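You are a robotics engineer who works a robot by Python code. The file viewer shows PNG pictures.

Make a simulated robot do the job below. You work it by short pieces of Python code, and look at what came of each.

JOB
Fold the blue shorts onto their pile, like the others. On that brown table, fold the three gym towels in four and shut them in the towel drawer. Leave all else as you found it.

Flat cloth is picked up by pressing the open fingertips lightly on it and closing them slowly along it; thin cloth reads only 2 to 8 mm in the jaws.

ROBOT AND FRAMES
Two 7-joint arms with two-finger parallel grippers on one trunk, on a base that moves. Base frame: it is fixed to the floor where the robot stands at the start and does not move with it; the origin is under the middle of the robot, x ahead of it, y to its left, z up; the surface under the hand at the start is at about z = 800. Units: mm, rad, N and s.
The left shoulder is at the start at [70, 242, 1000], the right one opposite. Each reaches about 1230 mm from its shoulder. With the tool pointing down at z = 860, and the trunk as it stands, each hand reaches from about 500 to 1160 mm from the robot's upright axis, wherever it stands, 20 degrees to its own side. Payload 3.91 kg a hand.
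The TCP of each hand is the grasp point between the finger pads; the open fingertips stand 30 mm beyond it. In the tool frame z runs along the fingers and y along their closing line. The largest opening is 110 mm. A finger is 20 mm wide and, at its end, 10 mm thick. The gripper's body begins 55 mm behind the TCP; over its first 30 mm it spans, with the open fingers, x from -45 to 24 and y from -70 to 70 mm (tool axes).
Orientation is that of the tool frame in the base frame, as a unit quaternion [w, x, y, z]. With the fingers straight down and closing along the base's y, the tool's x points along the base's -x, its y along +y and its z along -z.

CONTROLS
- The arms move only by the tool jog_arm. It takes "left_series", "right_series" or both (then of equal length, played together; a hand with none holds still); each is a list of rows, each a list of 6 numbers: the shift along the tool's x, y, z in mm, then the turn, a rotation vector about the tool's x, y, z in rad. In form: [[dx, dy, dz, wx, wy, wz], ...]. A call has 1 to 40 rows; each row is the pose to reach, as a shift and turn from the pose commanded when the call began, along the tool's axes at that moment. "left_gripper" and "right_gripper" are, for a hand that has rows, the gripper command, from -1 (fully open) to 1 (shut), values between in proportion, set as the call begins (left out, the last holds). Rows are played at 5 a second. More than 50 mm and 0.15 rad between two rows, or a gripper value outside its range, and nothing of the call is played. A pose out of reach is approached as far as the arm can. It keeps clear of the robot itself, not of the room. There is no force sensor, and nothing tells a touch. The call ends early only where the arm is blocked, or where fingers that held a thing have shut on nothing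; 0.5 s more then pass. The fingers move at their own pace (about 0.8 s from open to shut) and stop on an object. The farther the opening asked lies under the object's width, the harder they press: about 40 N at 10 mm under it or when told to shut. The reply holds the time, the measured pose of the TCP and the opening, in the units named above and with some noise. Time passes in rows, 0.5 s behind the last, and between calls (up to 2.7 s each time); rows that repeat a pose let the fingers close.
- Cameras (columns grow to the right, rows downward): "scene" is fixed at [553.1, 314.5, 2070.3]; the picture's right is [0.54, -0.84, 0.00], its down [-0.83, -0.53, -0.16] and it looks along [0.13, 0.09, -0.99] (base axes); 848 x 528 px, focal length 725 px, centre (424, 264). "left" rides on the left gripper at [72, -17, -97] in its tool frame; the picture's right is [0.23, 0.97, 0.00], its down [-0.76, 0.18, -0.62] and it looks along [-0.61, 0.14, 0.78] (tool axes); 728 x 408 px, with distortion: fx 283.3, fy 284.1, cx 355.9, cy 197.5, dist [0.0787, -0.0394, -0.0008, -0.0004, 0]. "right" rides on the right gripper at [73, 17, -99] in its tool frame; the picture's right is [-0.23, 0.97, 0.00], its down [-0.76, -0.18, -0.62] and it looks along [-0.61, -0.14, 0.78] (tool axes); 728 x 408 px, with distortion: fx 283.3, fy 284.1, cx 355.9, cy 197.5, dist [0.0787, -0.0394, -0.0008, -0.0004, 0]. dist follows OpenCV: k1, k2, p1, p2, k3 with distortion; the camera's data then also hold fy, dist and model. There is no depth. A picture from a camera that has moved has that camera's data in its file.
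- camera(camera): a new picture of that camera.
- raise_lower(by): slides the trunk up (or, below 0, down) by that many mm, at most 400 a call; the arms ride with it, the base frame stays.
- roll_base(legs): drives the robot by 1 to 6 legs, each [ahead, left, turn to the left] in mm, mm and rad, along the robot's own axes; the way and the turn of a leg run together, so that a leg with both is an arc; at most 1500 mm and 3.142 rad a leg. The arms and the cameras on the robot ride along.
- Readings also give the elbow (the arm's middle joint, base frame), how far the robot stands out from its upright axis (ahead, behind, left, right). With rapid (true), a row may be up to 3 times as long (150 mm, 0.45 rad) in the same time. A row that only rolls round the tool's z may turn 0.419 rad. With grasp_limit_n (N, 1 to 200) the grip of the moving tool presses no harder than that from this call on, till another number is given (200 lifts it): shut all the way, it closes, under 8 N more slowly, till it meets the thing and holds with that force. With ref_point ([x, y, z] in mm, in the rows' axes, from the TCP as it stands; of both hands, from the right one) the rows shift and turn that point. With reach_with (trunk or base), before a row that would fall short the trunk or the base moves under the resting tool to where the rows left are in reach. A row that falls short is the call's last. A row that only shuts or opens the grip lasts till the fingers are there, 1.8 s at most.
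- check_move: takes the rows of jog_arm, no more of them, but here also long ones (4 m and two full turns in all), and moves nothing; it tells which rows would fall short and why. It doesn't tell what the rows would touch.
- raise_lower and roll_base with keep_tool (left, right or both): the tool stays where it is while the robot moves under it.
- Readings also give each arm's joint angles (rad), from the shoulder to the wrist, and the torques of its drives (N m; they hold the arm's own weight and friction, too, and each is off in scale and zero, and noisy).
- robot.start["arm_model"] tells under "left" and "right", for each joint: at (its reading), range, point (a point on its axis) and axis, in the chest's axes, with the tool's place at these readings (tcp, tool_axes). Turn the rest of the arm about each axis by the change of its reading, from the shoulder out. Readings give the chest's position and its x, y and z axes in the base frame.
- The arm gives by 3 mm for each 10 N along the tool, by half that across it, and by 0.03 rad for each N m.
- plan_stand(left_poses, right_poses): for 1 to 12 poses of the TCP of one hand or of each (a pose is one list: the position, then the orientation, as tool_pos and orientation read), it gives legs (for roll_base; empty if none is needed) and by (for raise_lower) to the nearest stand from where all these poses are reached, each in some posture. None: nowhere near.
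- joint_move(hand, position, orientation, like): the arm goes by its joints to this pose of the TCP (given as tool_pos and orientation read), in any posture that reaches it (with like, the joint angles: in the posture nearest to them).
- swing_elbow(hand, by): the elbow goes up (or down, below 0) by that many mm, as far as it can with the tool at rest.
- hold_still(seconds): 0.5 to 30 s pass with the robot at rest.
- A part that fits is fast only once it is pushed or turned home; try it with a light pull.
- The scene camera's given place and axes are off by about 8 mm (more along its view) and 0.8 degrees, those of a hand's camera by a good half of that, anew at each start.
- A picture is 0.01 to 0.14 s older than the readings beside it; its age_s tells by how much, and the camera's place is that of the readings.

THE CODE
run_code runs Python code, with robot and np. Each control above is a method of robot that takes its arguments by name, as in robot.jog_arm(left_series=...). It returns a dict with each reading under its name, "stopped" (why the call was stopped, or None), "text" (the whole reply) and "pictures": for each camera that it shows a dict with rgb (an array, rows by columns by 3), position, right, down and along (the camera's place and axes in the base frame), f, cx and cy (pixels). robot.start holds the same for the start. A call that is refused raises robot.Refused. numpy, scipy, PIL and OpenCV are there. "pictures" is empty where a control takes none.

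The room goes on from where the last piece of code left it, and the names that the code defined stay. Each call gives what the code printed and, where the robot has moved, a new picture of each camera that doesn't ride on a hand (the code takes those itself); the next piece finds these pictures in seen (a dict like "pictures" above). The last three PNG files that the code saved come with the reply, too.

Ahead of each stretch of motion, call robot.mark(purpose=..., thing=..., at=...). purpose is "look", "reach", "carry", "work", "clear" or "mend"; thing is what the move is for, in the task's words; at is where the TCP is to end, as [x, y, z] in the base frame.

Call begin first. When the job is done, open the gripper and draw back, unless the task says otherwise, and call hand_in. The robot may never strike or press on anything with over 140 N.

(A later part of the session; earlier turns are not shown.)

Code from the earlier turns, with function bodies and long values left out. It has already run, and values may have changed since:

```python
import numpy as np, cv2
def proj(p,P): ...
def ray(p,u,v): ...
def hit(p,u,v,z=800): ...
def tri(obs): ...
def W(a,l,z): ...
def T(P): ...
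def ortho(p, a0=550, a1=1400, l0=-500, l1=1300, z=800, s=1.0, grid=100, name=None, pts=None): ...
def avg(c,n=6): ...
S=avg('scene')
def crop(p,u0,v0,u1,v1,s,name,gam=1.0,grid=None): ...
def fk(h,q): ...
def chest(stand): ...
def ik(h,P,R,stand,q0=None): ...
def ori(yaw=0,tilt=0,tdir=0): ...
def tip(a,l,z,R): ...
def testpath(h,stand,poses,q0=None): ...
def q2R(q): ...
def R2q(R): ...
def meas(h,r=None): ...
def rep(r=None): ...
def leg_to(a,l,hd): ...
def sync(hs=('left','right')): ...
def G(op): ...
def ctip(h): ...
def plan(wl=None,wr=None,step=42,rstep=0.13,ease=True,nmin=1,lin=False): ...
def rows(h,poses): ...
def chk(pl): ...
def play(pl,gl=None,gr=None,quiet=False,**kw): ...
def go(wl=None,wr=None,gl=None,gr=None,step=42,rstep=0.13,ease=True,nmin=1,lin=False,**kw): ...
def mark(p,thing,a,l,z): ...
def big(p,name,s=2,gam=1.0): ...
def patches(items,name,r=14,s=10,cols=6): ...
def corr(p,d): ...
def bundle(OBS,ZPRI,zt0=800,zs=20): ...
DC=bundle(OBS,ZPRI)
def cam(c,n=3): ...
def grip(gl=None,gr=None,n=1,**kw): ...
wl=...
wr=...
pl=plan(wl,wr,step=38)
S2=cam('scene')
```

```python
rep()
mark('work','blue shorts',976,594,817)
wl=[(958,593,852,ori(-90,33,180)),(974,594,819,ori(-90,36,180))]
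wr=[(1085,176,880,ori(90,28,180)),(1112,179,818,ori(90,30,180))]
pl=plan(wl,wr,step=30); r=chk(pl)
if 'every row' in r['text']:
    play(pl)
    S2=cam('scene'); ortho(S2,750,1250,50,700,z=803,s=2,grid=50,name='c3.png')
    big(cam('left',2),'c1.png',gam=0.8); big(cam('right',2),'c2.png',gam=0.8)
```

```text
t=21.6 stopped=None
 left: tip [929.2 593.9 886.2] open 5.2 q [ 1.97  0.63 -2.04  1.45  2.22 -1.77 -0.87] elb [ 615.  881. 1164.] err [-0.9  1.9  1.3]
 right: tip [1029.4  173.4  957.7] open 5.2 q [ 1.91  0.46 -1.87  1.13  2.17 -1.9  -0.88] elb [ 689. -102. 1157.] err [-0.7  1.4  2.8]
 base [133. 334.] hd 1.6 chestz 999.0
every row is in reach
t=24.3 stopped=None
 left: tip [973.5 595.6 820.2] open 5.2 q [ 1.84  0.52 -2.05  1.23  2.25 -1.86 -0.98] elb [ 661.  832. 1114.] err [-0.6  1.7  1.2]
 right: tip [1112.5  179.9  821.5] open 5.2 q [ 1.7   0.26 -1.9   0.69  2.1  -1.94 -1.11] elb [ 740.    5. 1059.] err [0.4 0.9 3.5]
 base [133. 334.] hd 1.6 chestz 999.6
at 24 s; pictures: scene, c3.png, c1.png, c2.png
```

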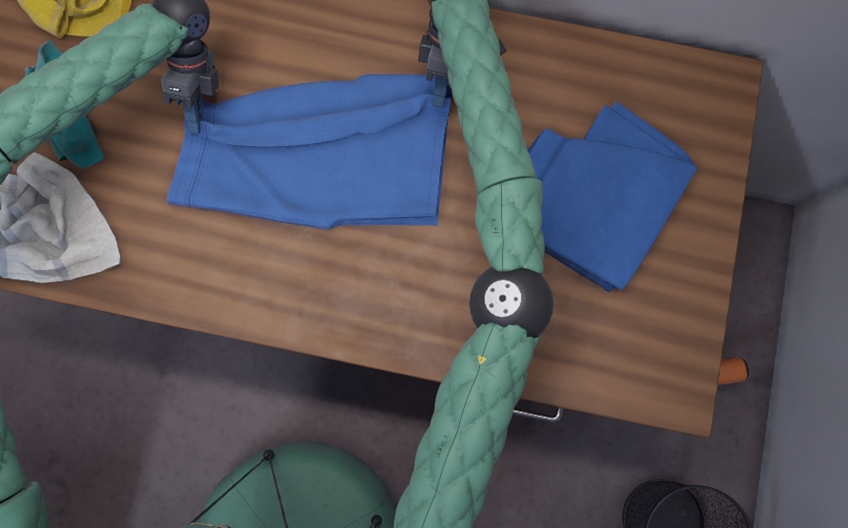

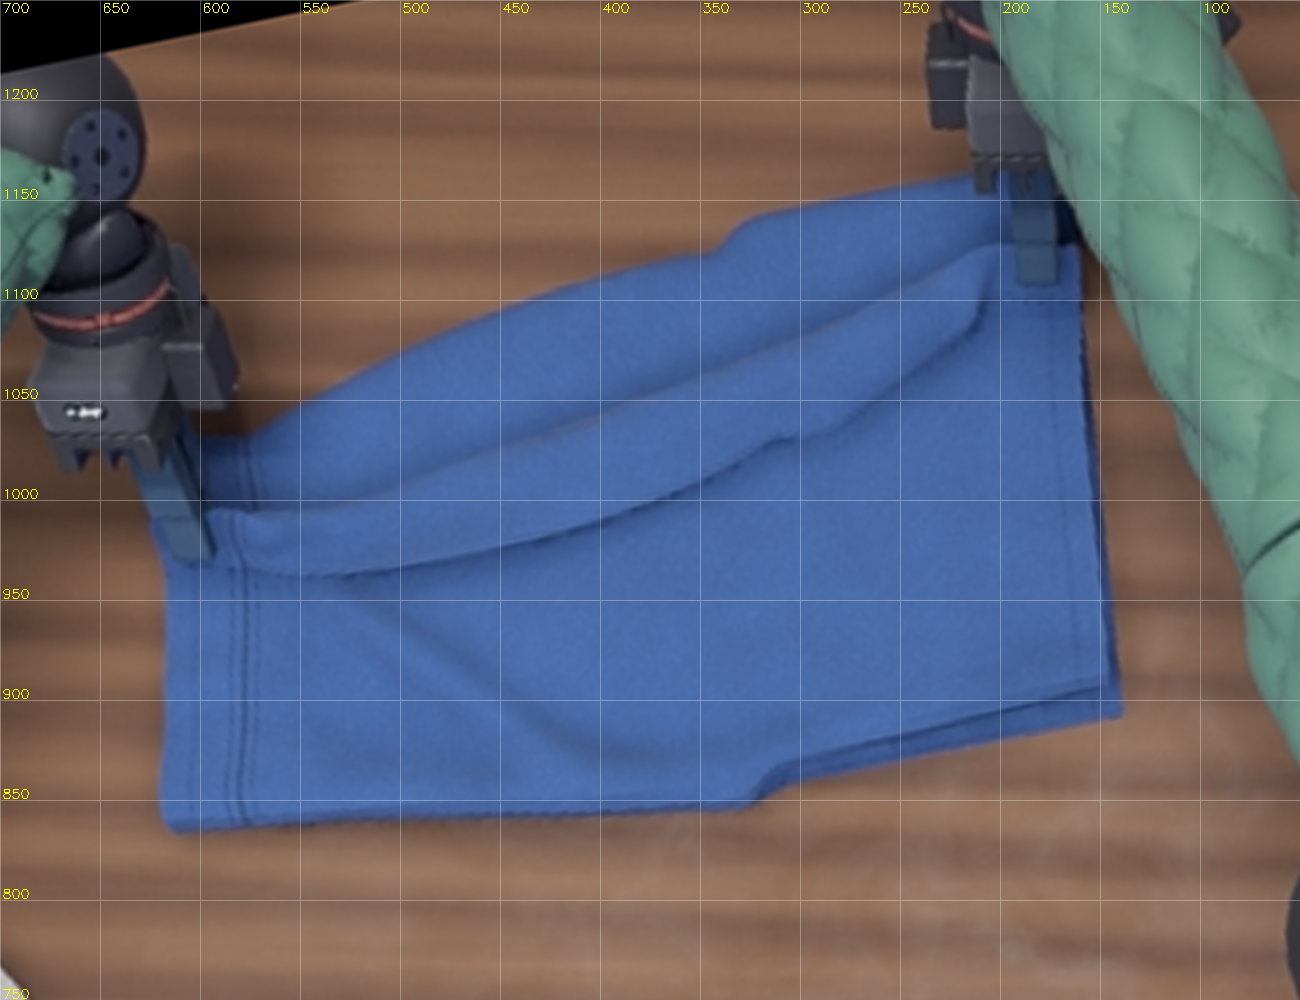

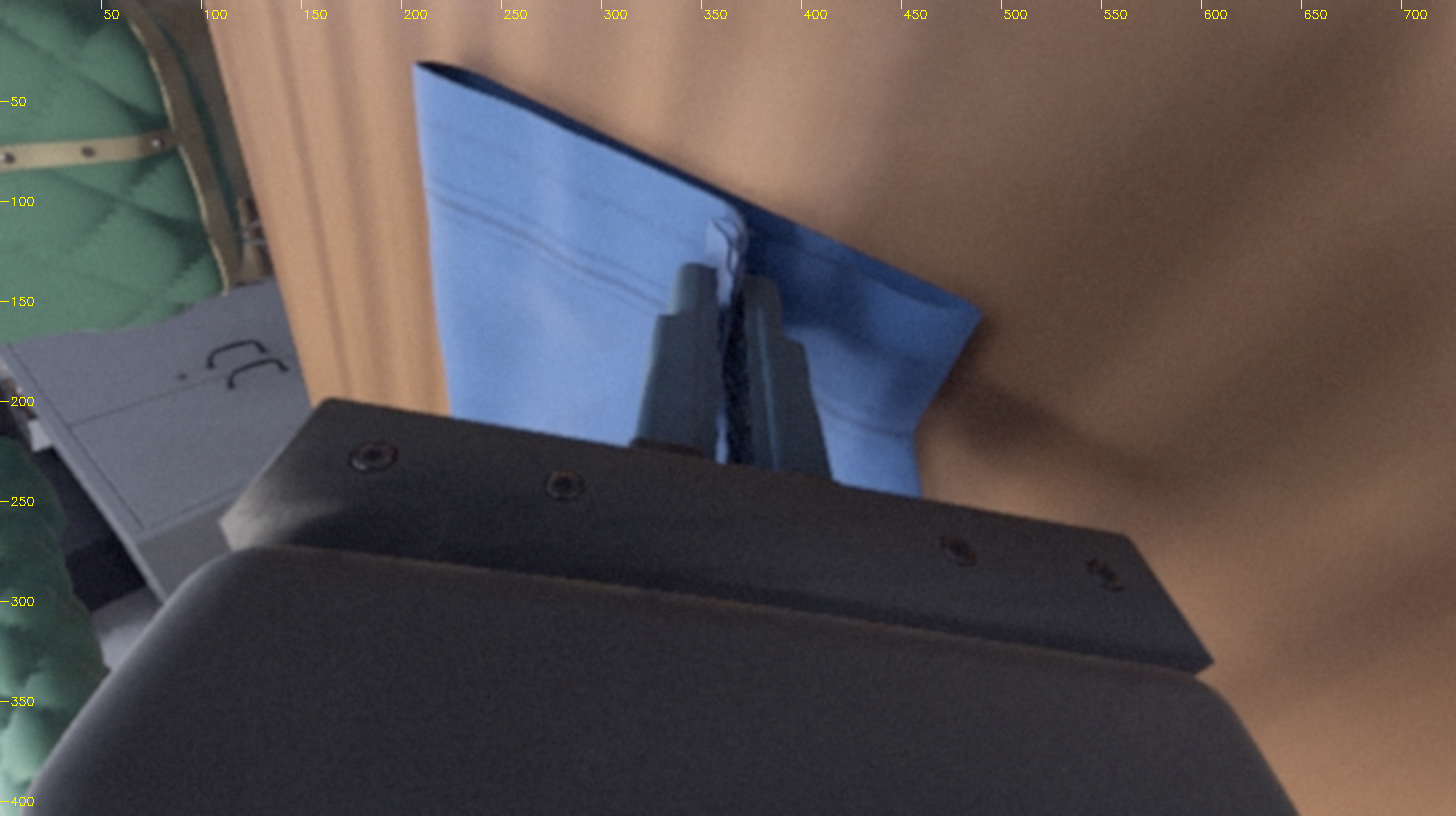

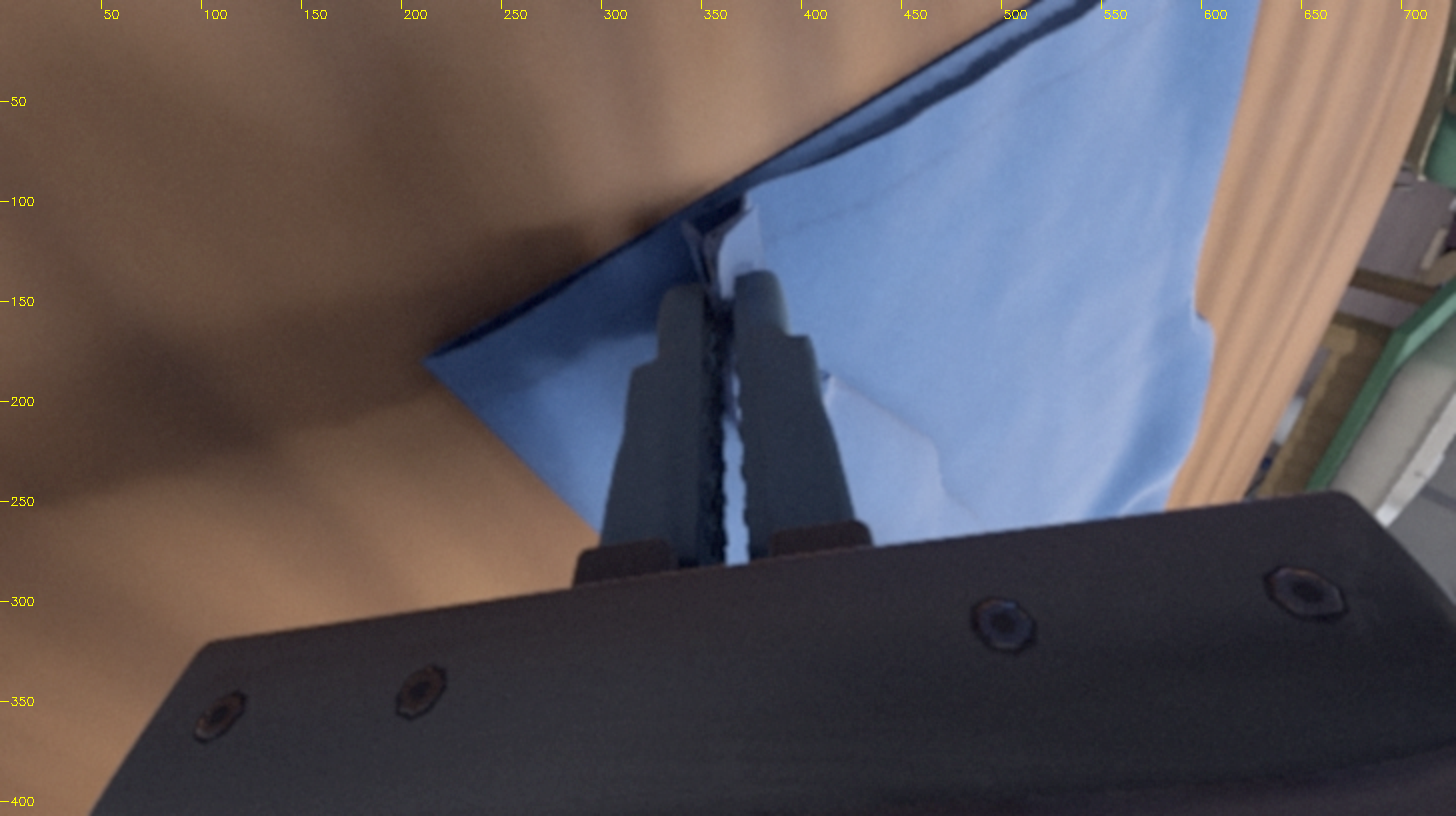

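```python
mark('work','blue shorts',976,594,817)
grip(32,32)
S2=cam('scene'); ortho(S2,750,1250,50,700,z=803,s=2,grid=50,name='c3.png')
big(cam('left',2),'c1.png',gam=0.8); big(cam('right',2),'c2.png',gam=0.8)
```

```text
t=25.0 stopped=None
 left: tip [973.7 595.5 820.1] open 32.0 q [ 1.84  0.52 -2.05  1.22  2.25 -1.86 -0.99] elb [ 661.  832. 1114.] err [-0.3  1.6  1.1]
 right: tip [1112.5  180.5  820.2] open 32.2 q [ 1.7   0.26 -1.9   0.69  2.1  -1.94 -1.11] elb [ 740.    6. 1058.] err [0.4 1.6 2.2]
 base [133. 334.] hd 1.6 chestz 999.6
at 25 s; pictures: scene, c3.png, c1.png, c2.png
```

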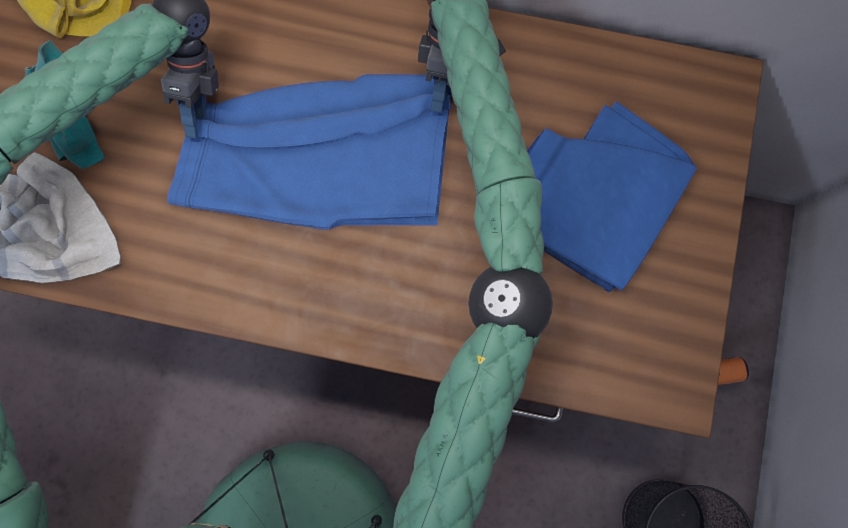

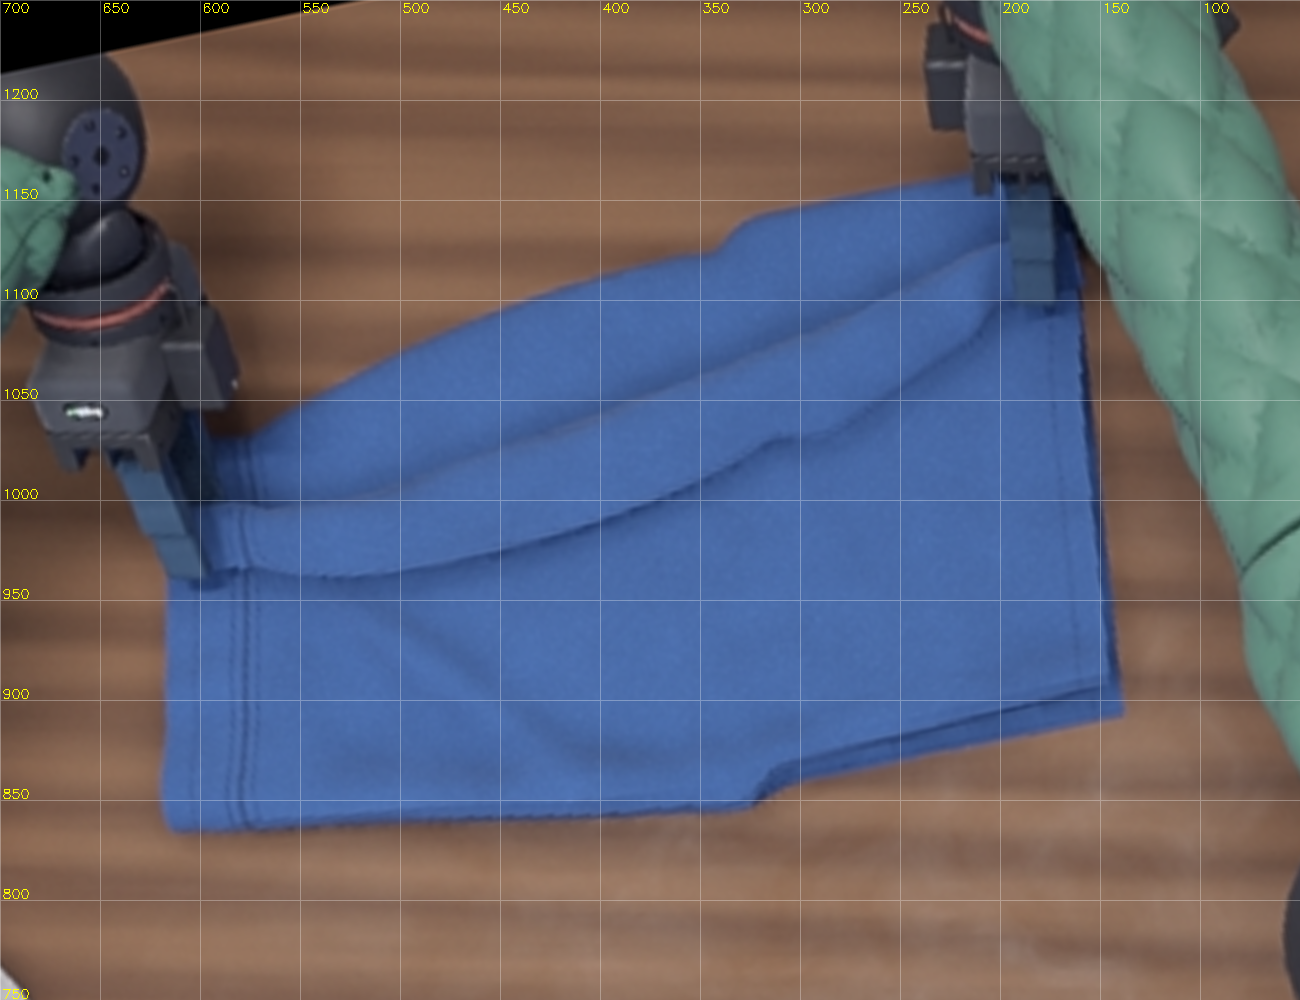

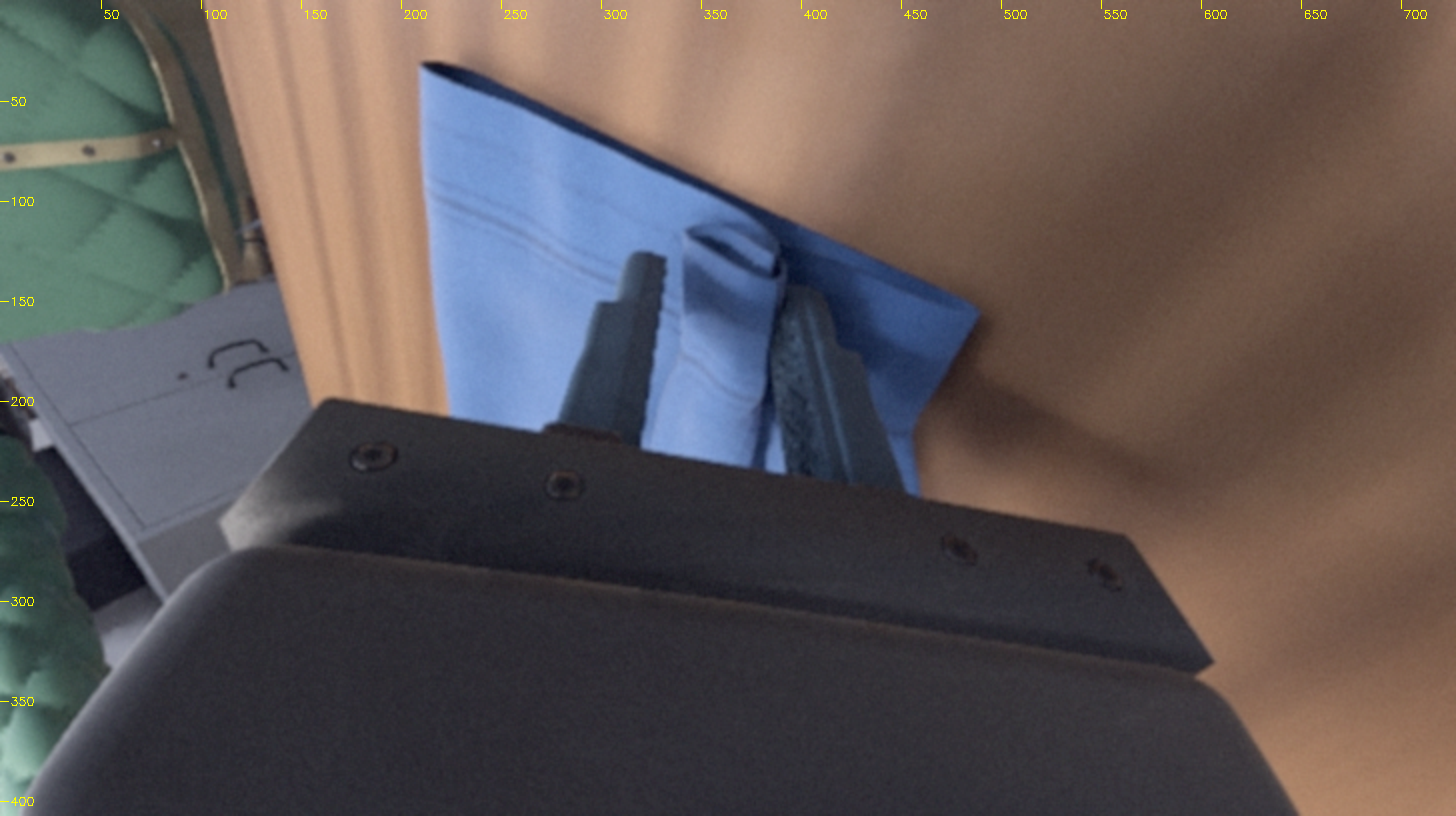

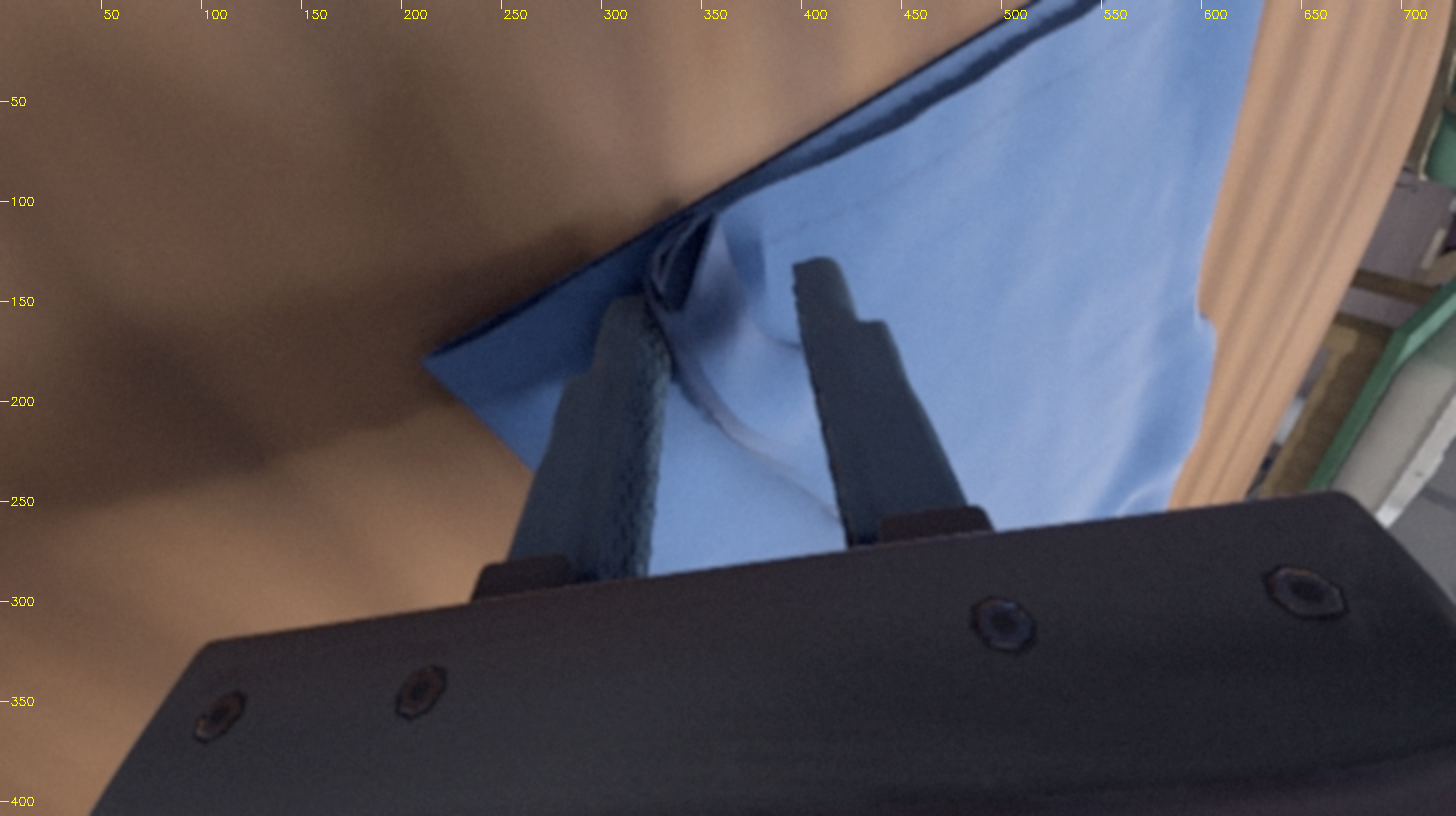

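```python
mark('work','blue shorts',984,594,812)
wl=[(980,594,822,ori(-90,20,180)),(984,593,812,ori(-90,0,180))]
wr=[(1116,180,821,ori(90,17,180)),(1120,181,811,ori(90,0,180))]
go(wl,wr,gl=58,gr=58,step=30,ease=False)
S2=cam('scene'); ortho(S2,750,1250,50,700,z=803,s=2,grid=50,name='c3.png')
big(cam('left',2),'c1.png',gam=0.8); big(cam('right',2),'c2.png',gam=0.8)
```

```text
t=27.4 stopped=None
 left: tip [982.8 594.  814.1] open 58.0 q [ 1.96  0.69 -2.07  1.61  1.86 -1.32 -0.79] elb [ 599.  909. 1153.] err [-1.2  0.9  2.1]
 right: tip [1119.1  181.   814.4] open 58.2 q [ 1.82  0.47 -1.95  1.19  1.87 -1.41 -0.89] elb [ 701. -104. 1111.] err [-0.9  0.   3.4]
 base [133. 334.] hd 1.6 chestz 1000.1
at 28 s; pictures: scene, c3.png, c1.png, c2.png
```

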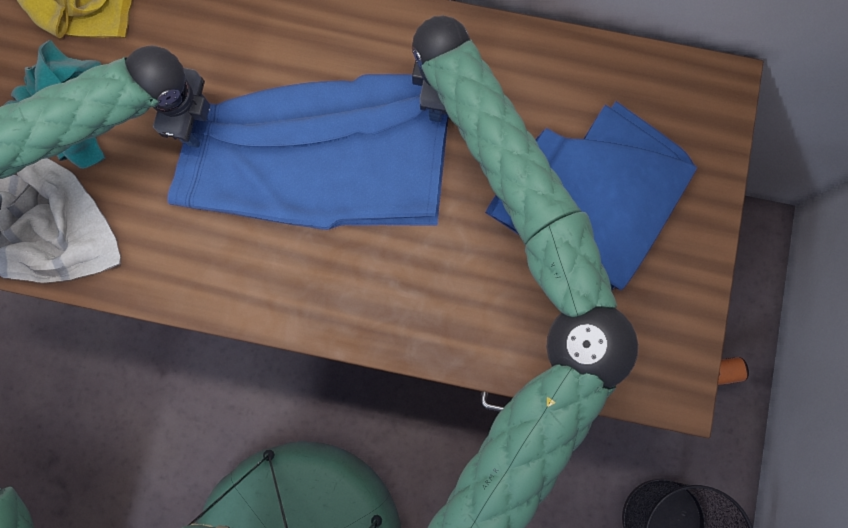

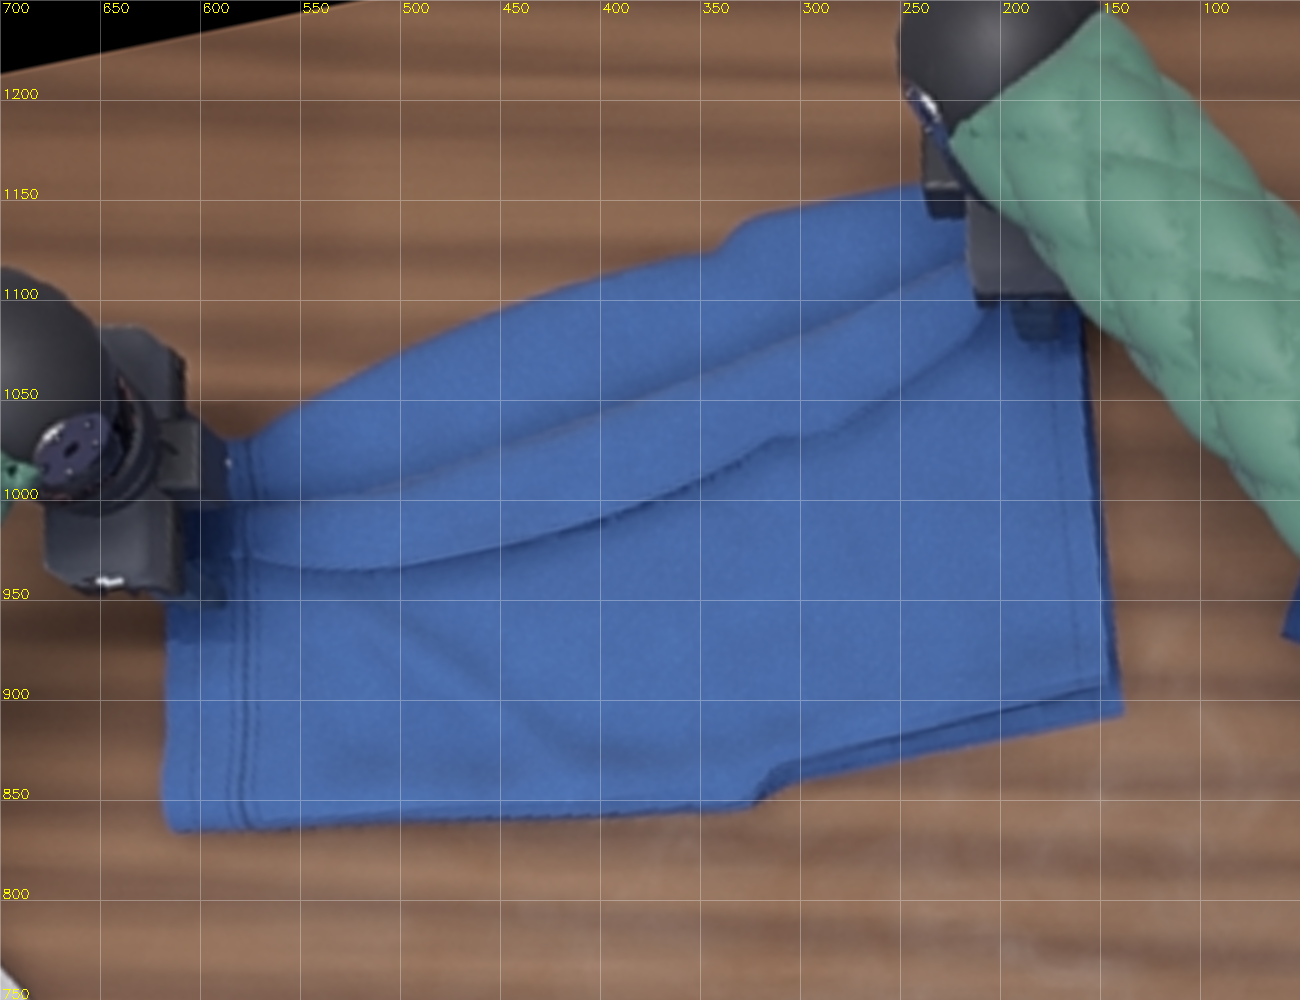

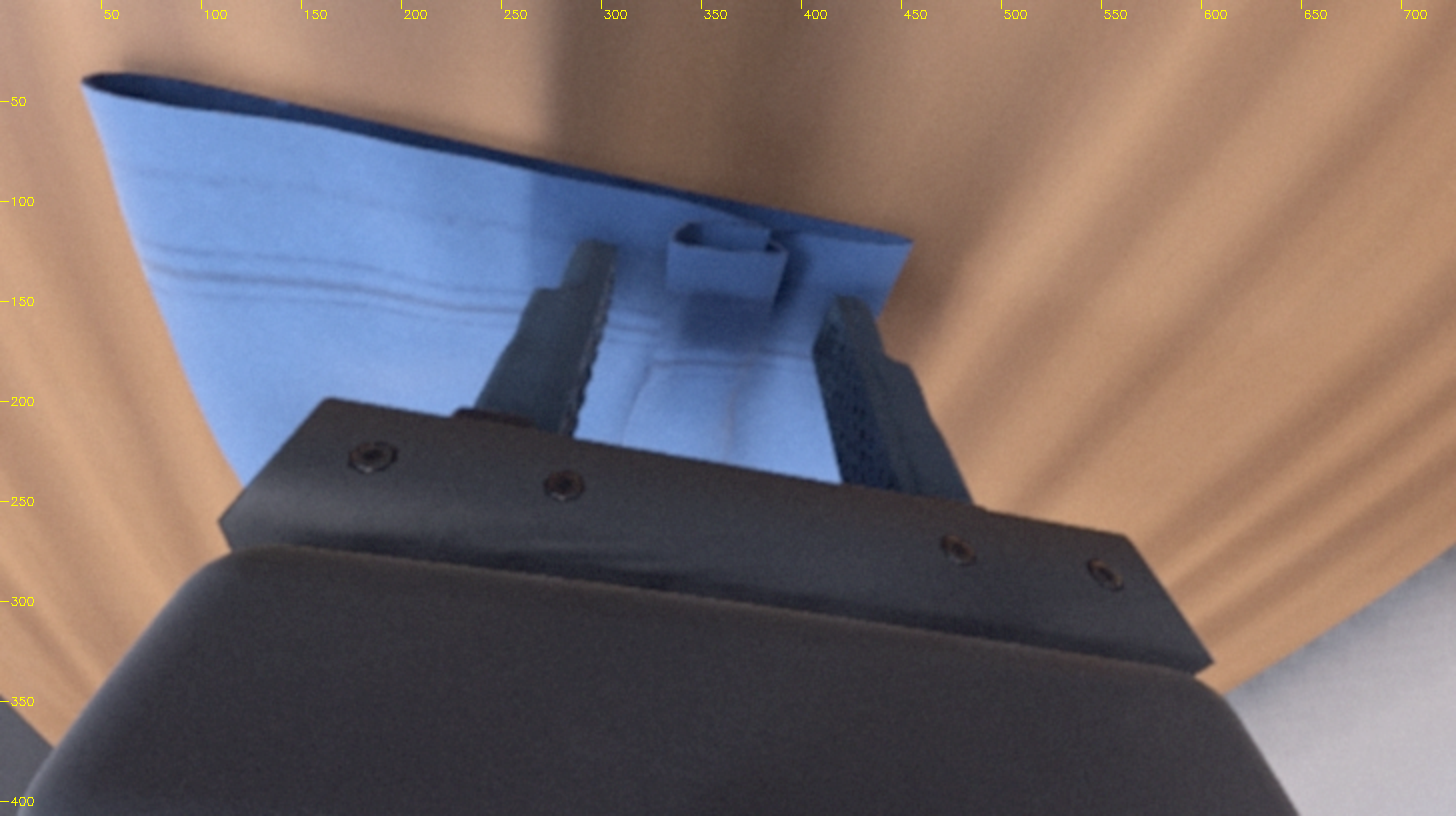

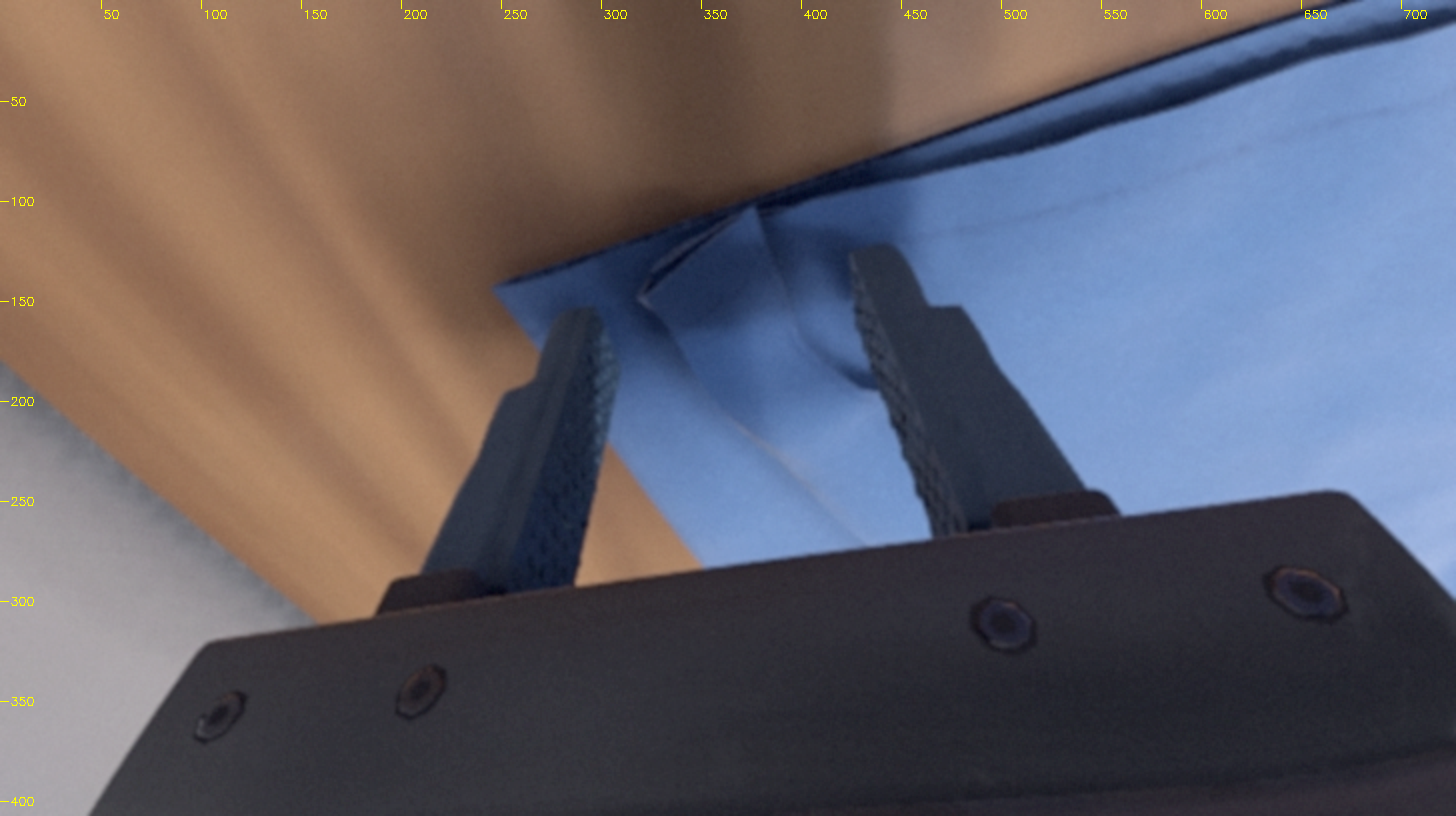

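```python
mark('work','blue shorts',1058,585,812)
wl=[(994,591,809),(1025,589,809),(1060,587,810)]
wr=[(1130,183,806),(1160,187,806),(1196,192,807)]
pl=plan(wl,wr,step=16,ease=False); r=chk(pl)
if 'every row' in r['text']:
    play(pl)
    S2=cam('scene'); ortho(S2,750,1250,50,700,z=803,s=2,grid=50,name='c3.png')
    big(cam('left',2),'c1.png',gam=0.8); big(cam('right',2),'c2.png',gam=0.8)
```

```text
every row is in reach
t=29.6 stopped=None
 left: tip [1059.2  588.5  810.8] open 58.0 q [ 1.9   0.58 -2.05  1.37  1.9  -1.35 -0.91] elb [ 638.  860. 1139.] err [-0.8  1.4  0.8]
 right: tip [1195.3  192.3  810.6] open 58.2 q [ 1.76  0.31 -1.93  0.84  1.9  -1.46 -1.06] elb [ 732.  -22. 1084.] err [-0.7  0.3  3.6]
 base [133. 334.] hd 1.6 chestz 999.9
at 30 s; pictures: scene, c3.png, c1.png, c2.png
```

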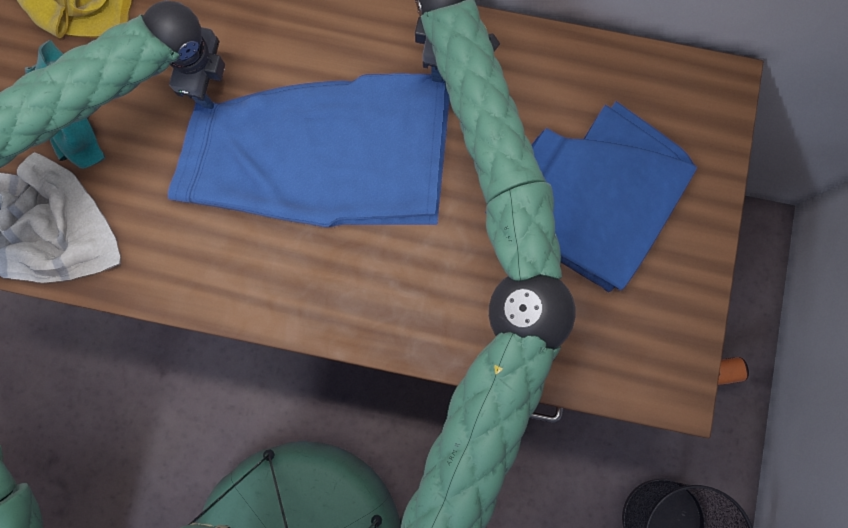

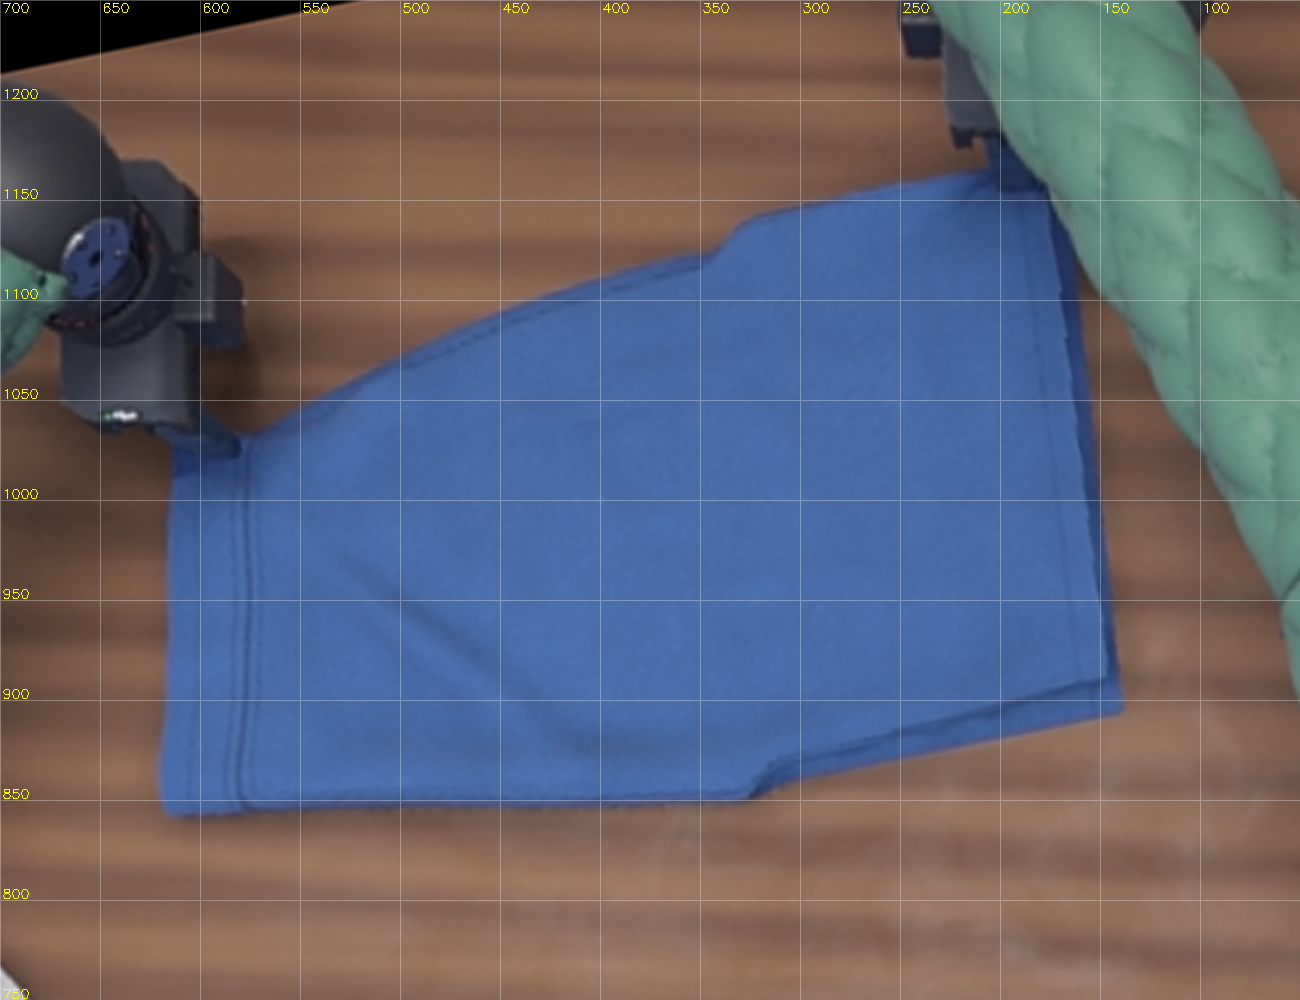

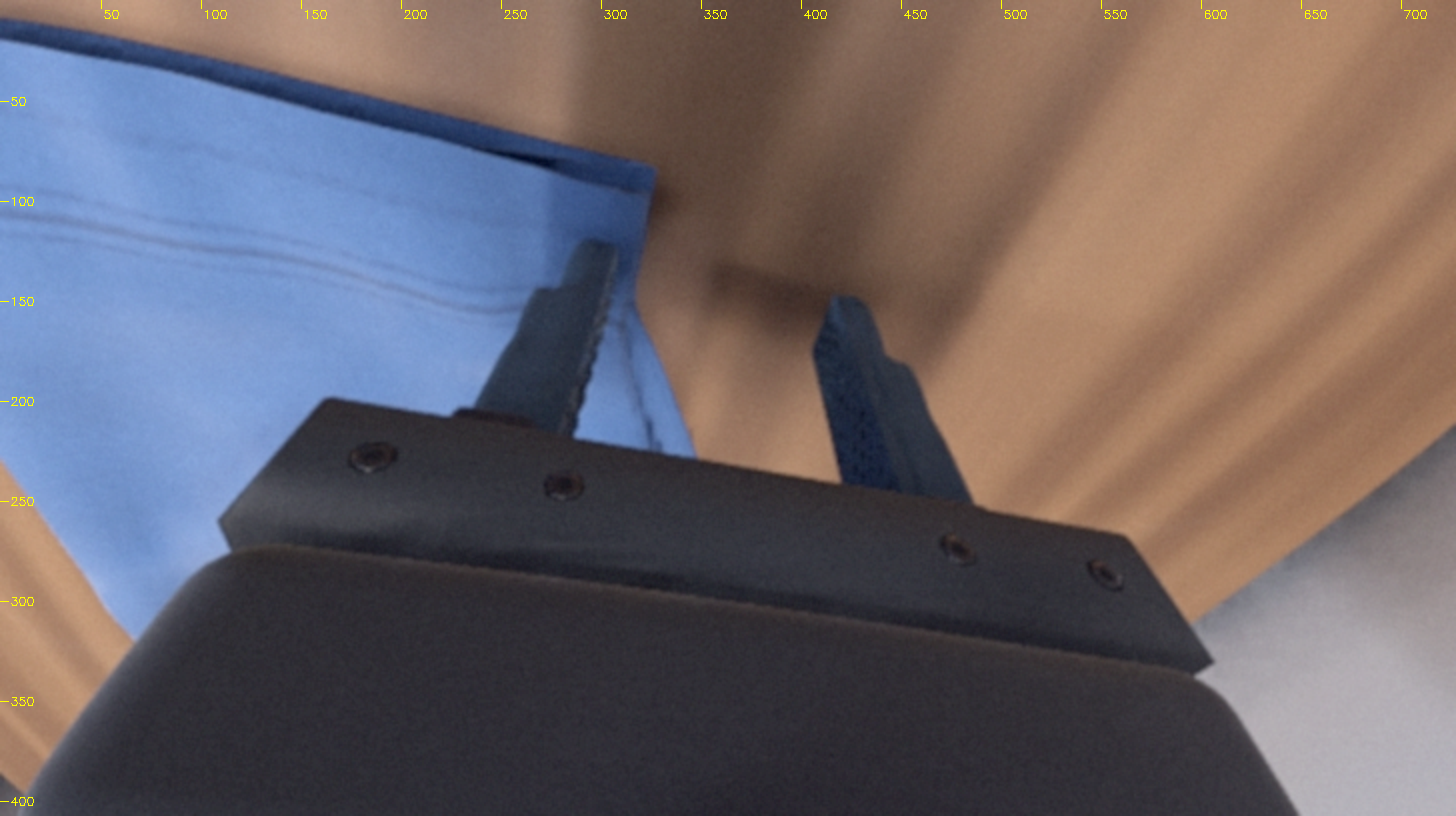

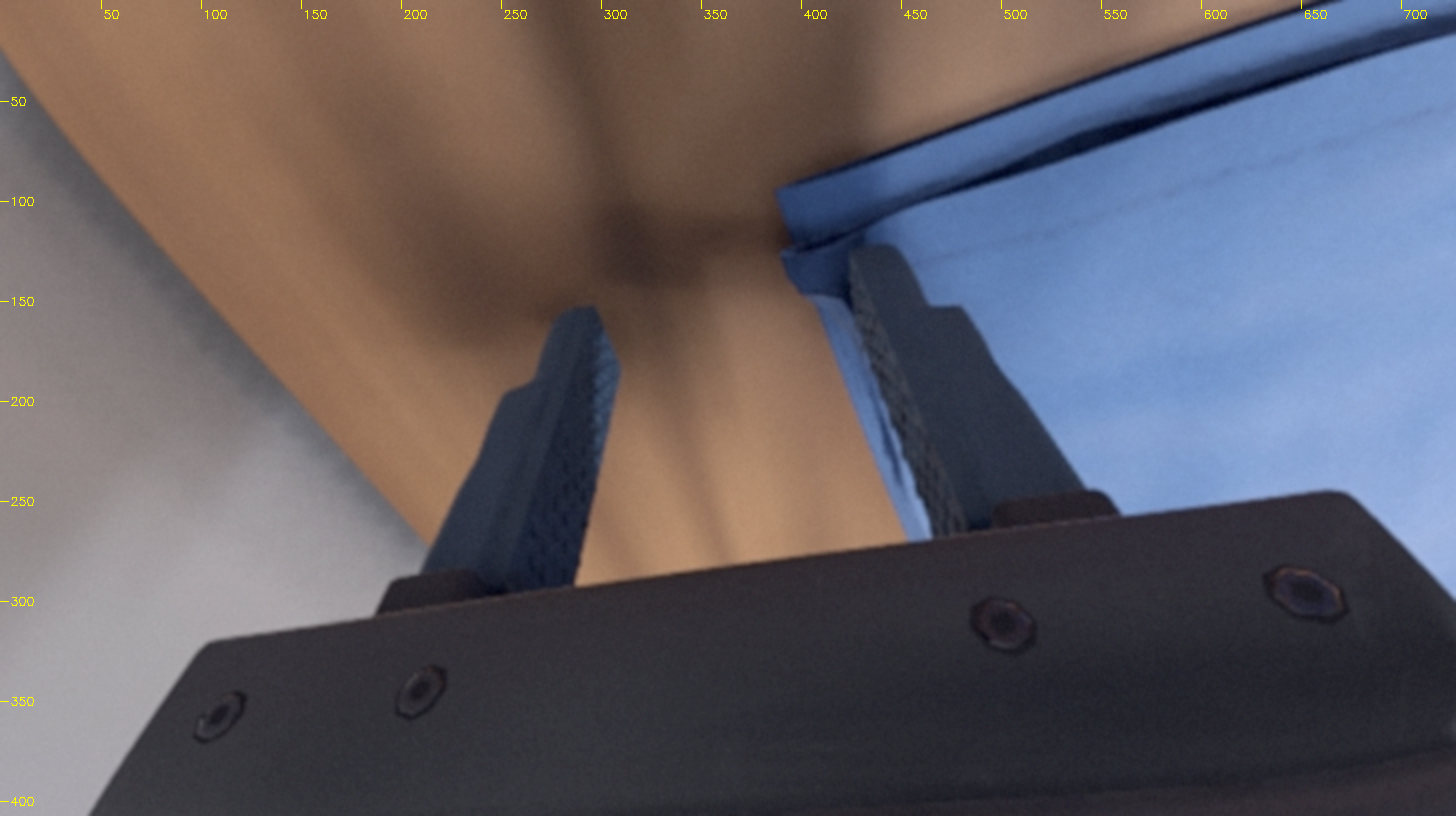

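```python
Sc=corr(S,DC['S'])
for n,(u,v) in dict(waist_near=(485,211.5),waist_near_top=(491,213),waist_far=(545.5,127.5),fold_far=(696.5,167),fold_near=(620.7,290),leg=(605,104),leg2=(615.5,100.5)).items(): print(n,T(hit(Sc,u,v,821)).round(0))
print('bin rim',[T(hit(S2,u,v,280)).round(0) for u,v in ((700,484),(750,520),(655,520))])
print('bin foot',[T(hit(S2,u,v,0)).round(0) for u,v in ((660,482),(624,515))])
print('base',[T(hit(S2,u,v,z)).round(0) for z in (200,300,400) for u,v in ((310,443),(400,520),(192,520))])
print('wall r',T(hit(S2,763,455,0)).round(0),T(hit(S2,795,206,0)).round(0),T(hit(S2,748,197,0)).round(0))
ortho(Sc,780,1250,-350,120,z=821,s=2,grid=50,name='c1.png')
```

```text
waist_near [929.  60. 821.]
waist_near_top [929.  49. 821.]
waist_far [1101.  -16.  821.]
fold_far [1083. -290.  821.]
fold_near [ 841. -194.  821.]
leg [1166. -113.  821.]
leg2 [1176. -130.  821.]
bin rim [array([ 514., -584.,  280.]), array([ 456., -711.,  280.]), array([ 411., -492.,  280.])]
bin foot [array([ 478., -584.,    0.]), array([ 373., -502.,    0.])]
base [array([409., 354., 200.]), array([274.,  95., 200.]), array([170., 596., 200.]), array([421., 340., 300.]), array([293.,  96., 300.]), array([195., 570., 300.]), array([433., 327., 400.]), array([312.,  96., 400.]), array([220., 544., 400.])]
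wall r [ 607. -851.    0.] [1326. -849.    0.] [1325. -712.    0.]
at 30 s; pictures: c1.png
```

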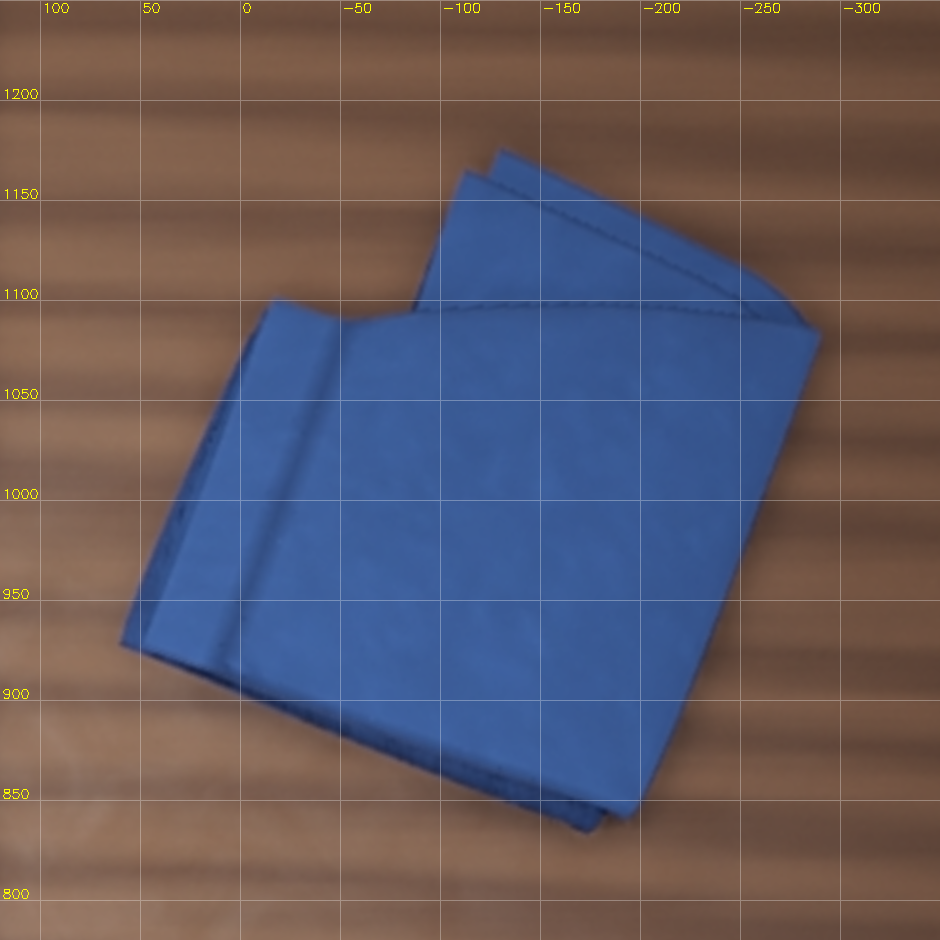

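```python
mark('reach','blue shorts',879,357,800)
wl=[(1052,582,840,ori(-86)),(950,450,865,ori(-35)),(881,360,835,ori(0)),(879,357,812,ori(0))]
wr=[(1192,194,840,ori(86)),(1140,290,865,ori(35)),(1095,361,835,ori(0)),(1094,362,812,ori(0))]
pl=plan(wl,wr,step=40,rstep=0.14)
pl['left'].append((tip(879,357,800.5,ori(0)),ori(0))); pl['right'].append((tip(1094,362,799,ori(0)),ori(0)))
r=chk(pl)
if 'every row' in r['text']:
    play(pl,gl=62,gr=62)
    S2=cam('scene'); ortho(S2,750,1250,50,700,z=803,s=2,grid=50,name='c3.png')
    big(cam('left',2),'c1.png',gam=0.8); big(cam('right',2),'c2.png',gam=0.8)
```

```text
every row is in reach
t=33.1 stopped=None
 left: tip [878.4 357.9 803.7] open 62.1 q [ 2.11  0.36 -2.2   1.79  2.   -1.09  1.14] elb [ 647.  752. 1246.] err [-0.7  0.9  3.2]
 right: tip [1093.   361.9  804.6] open 62.1 q [ 1.87  0.22 -2.06  1.15  2.01 -1.32  0.84] elb [ 728.   24. 1141.] err [-1.   0.   5.6]
 base [133. 334.] hd 1.6 chestz 999.8
at 33 s; pictures: scene, c3.png, c1.png, c2.png
```

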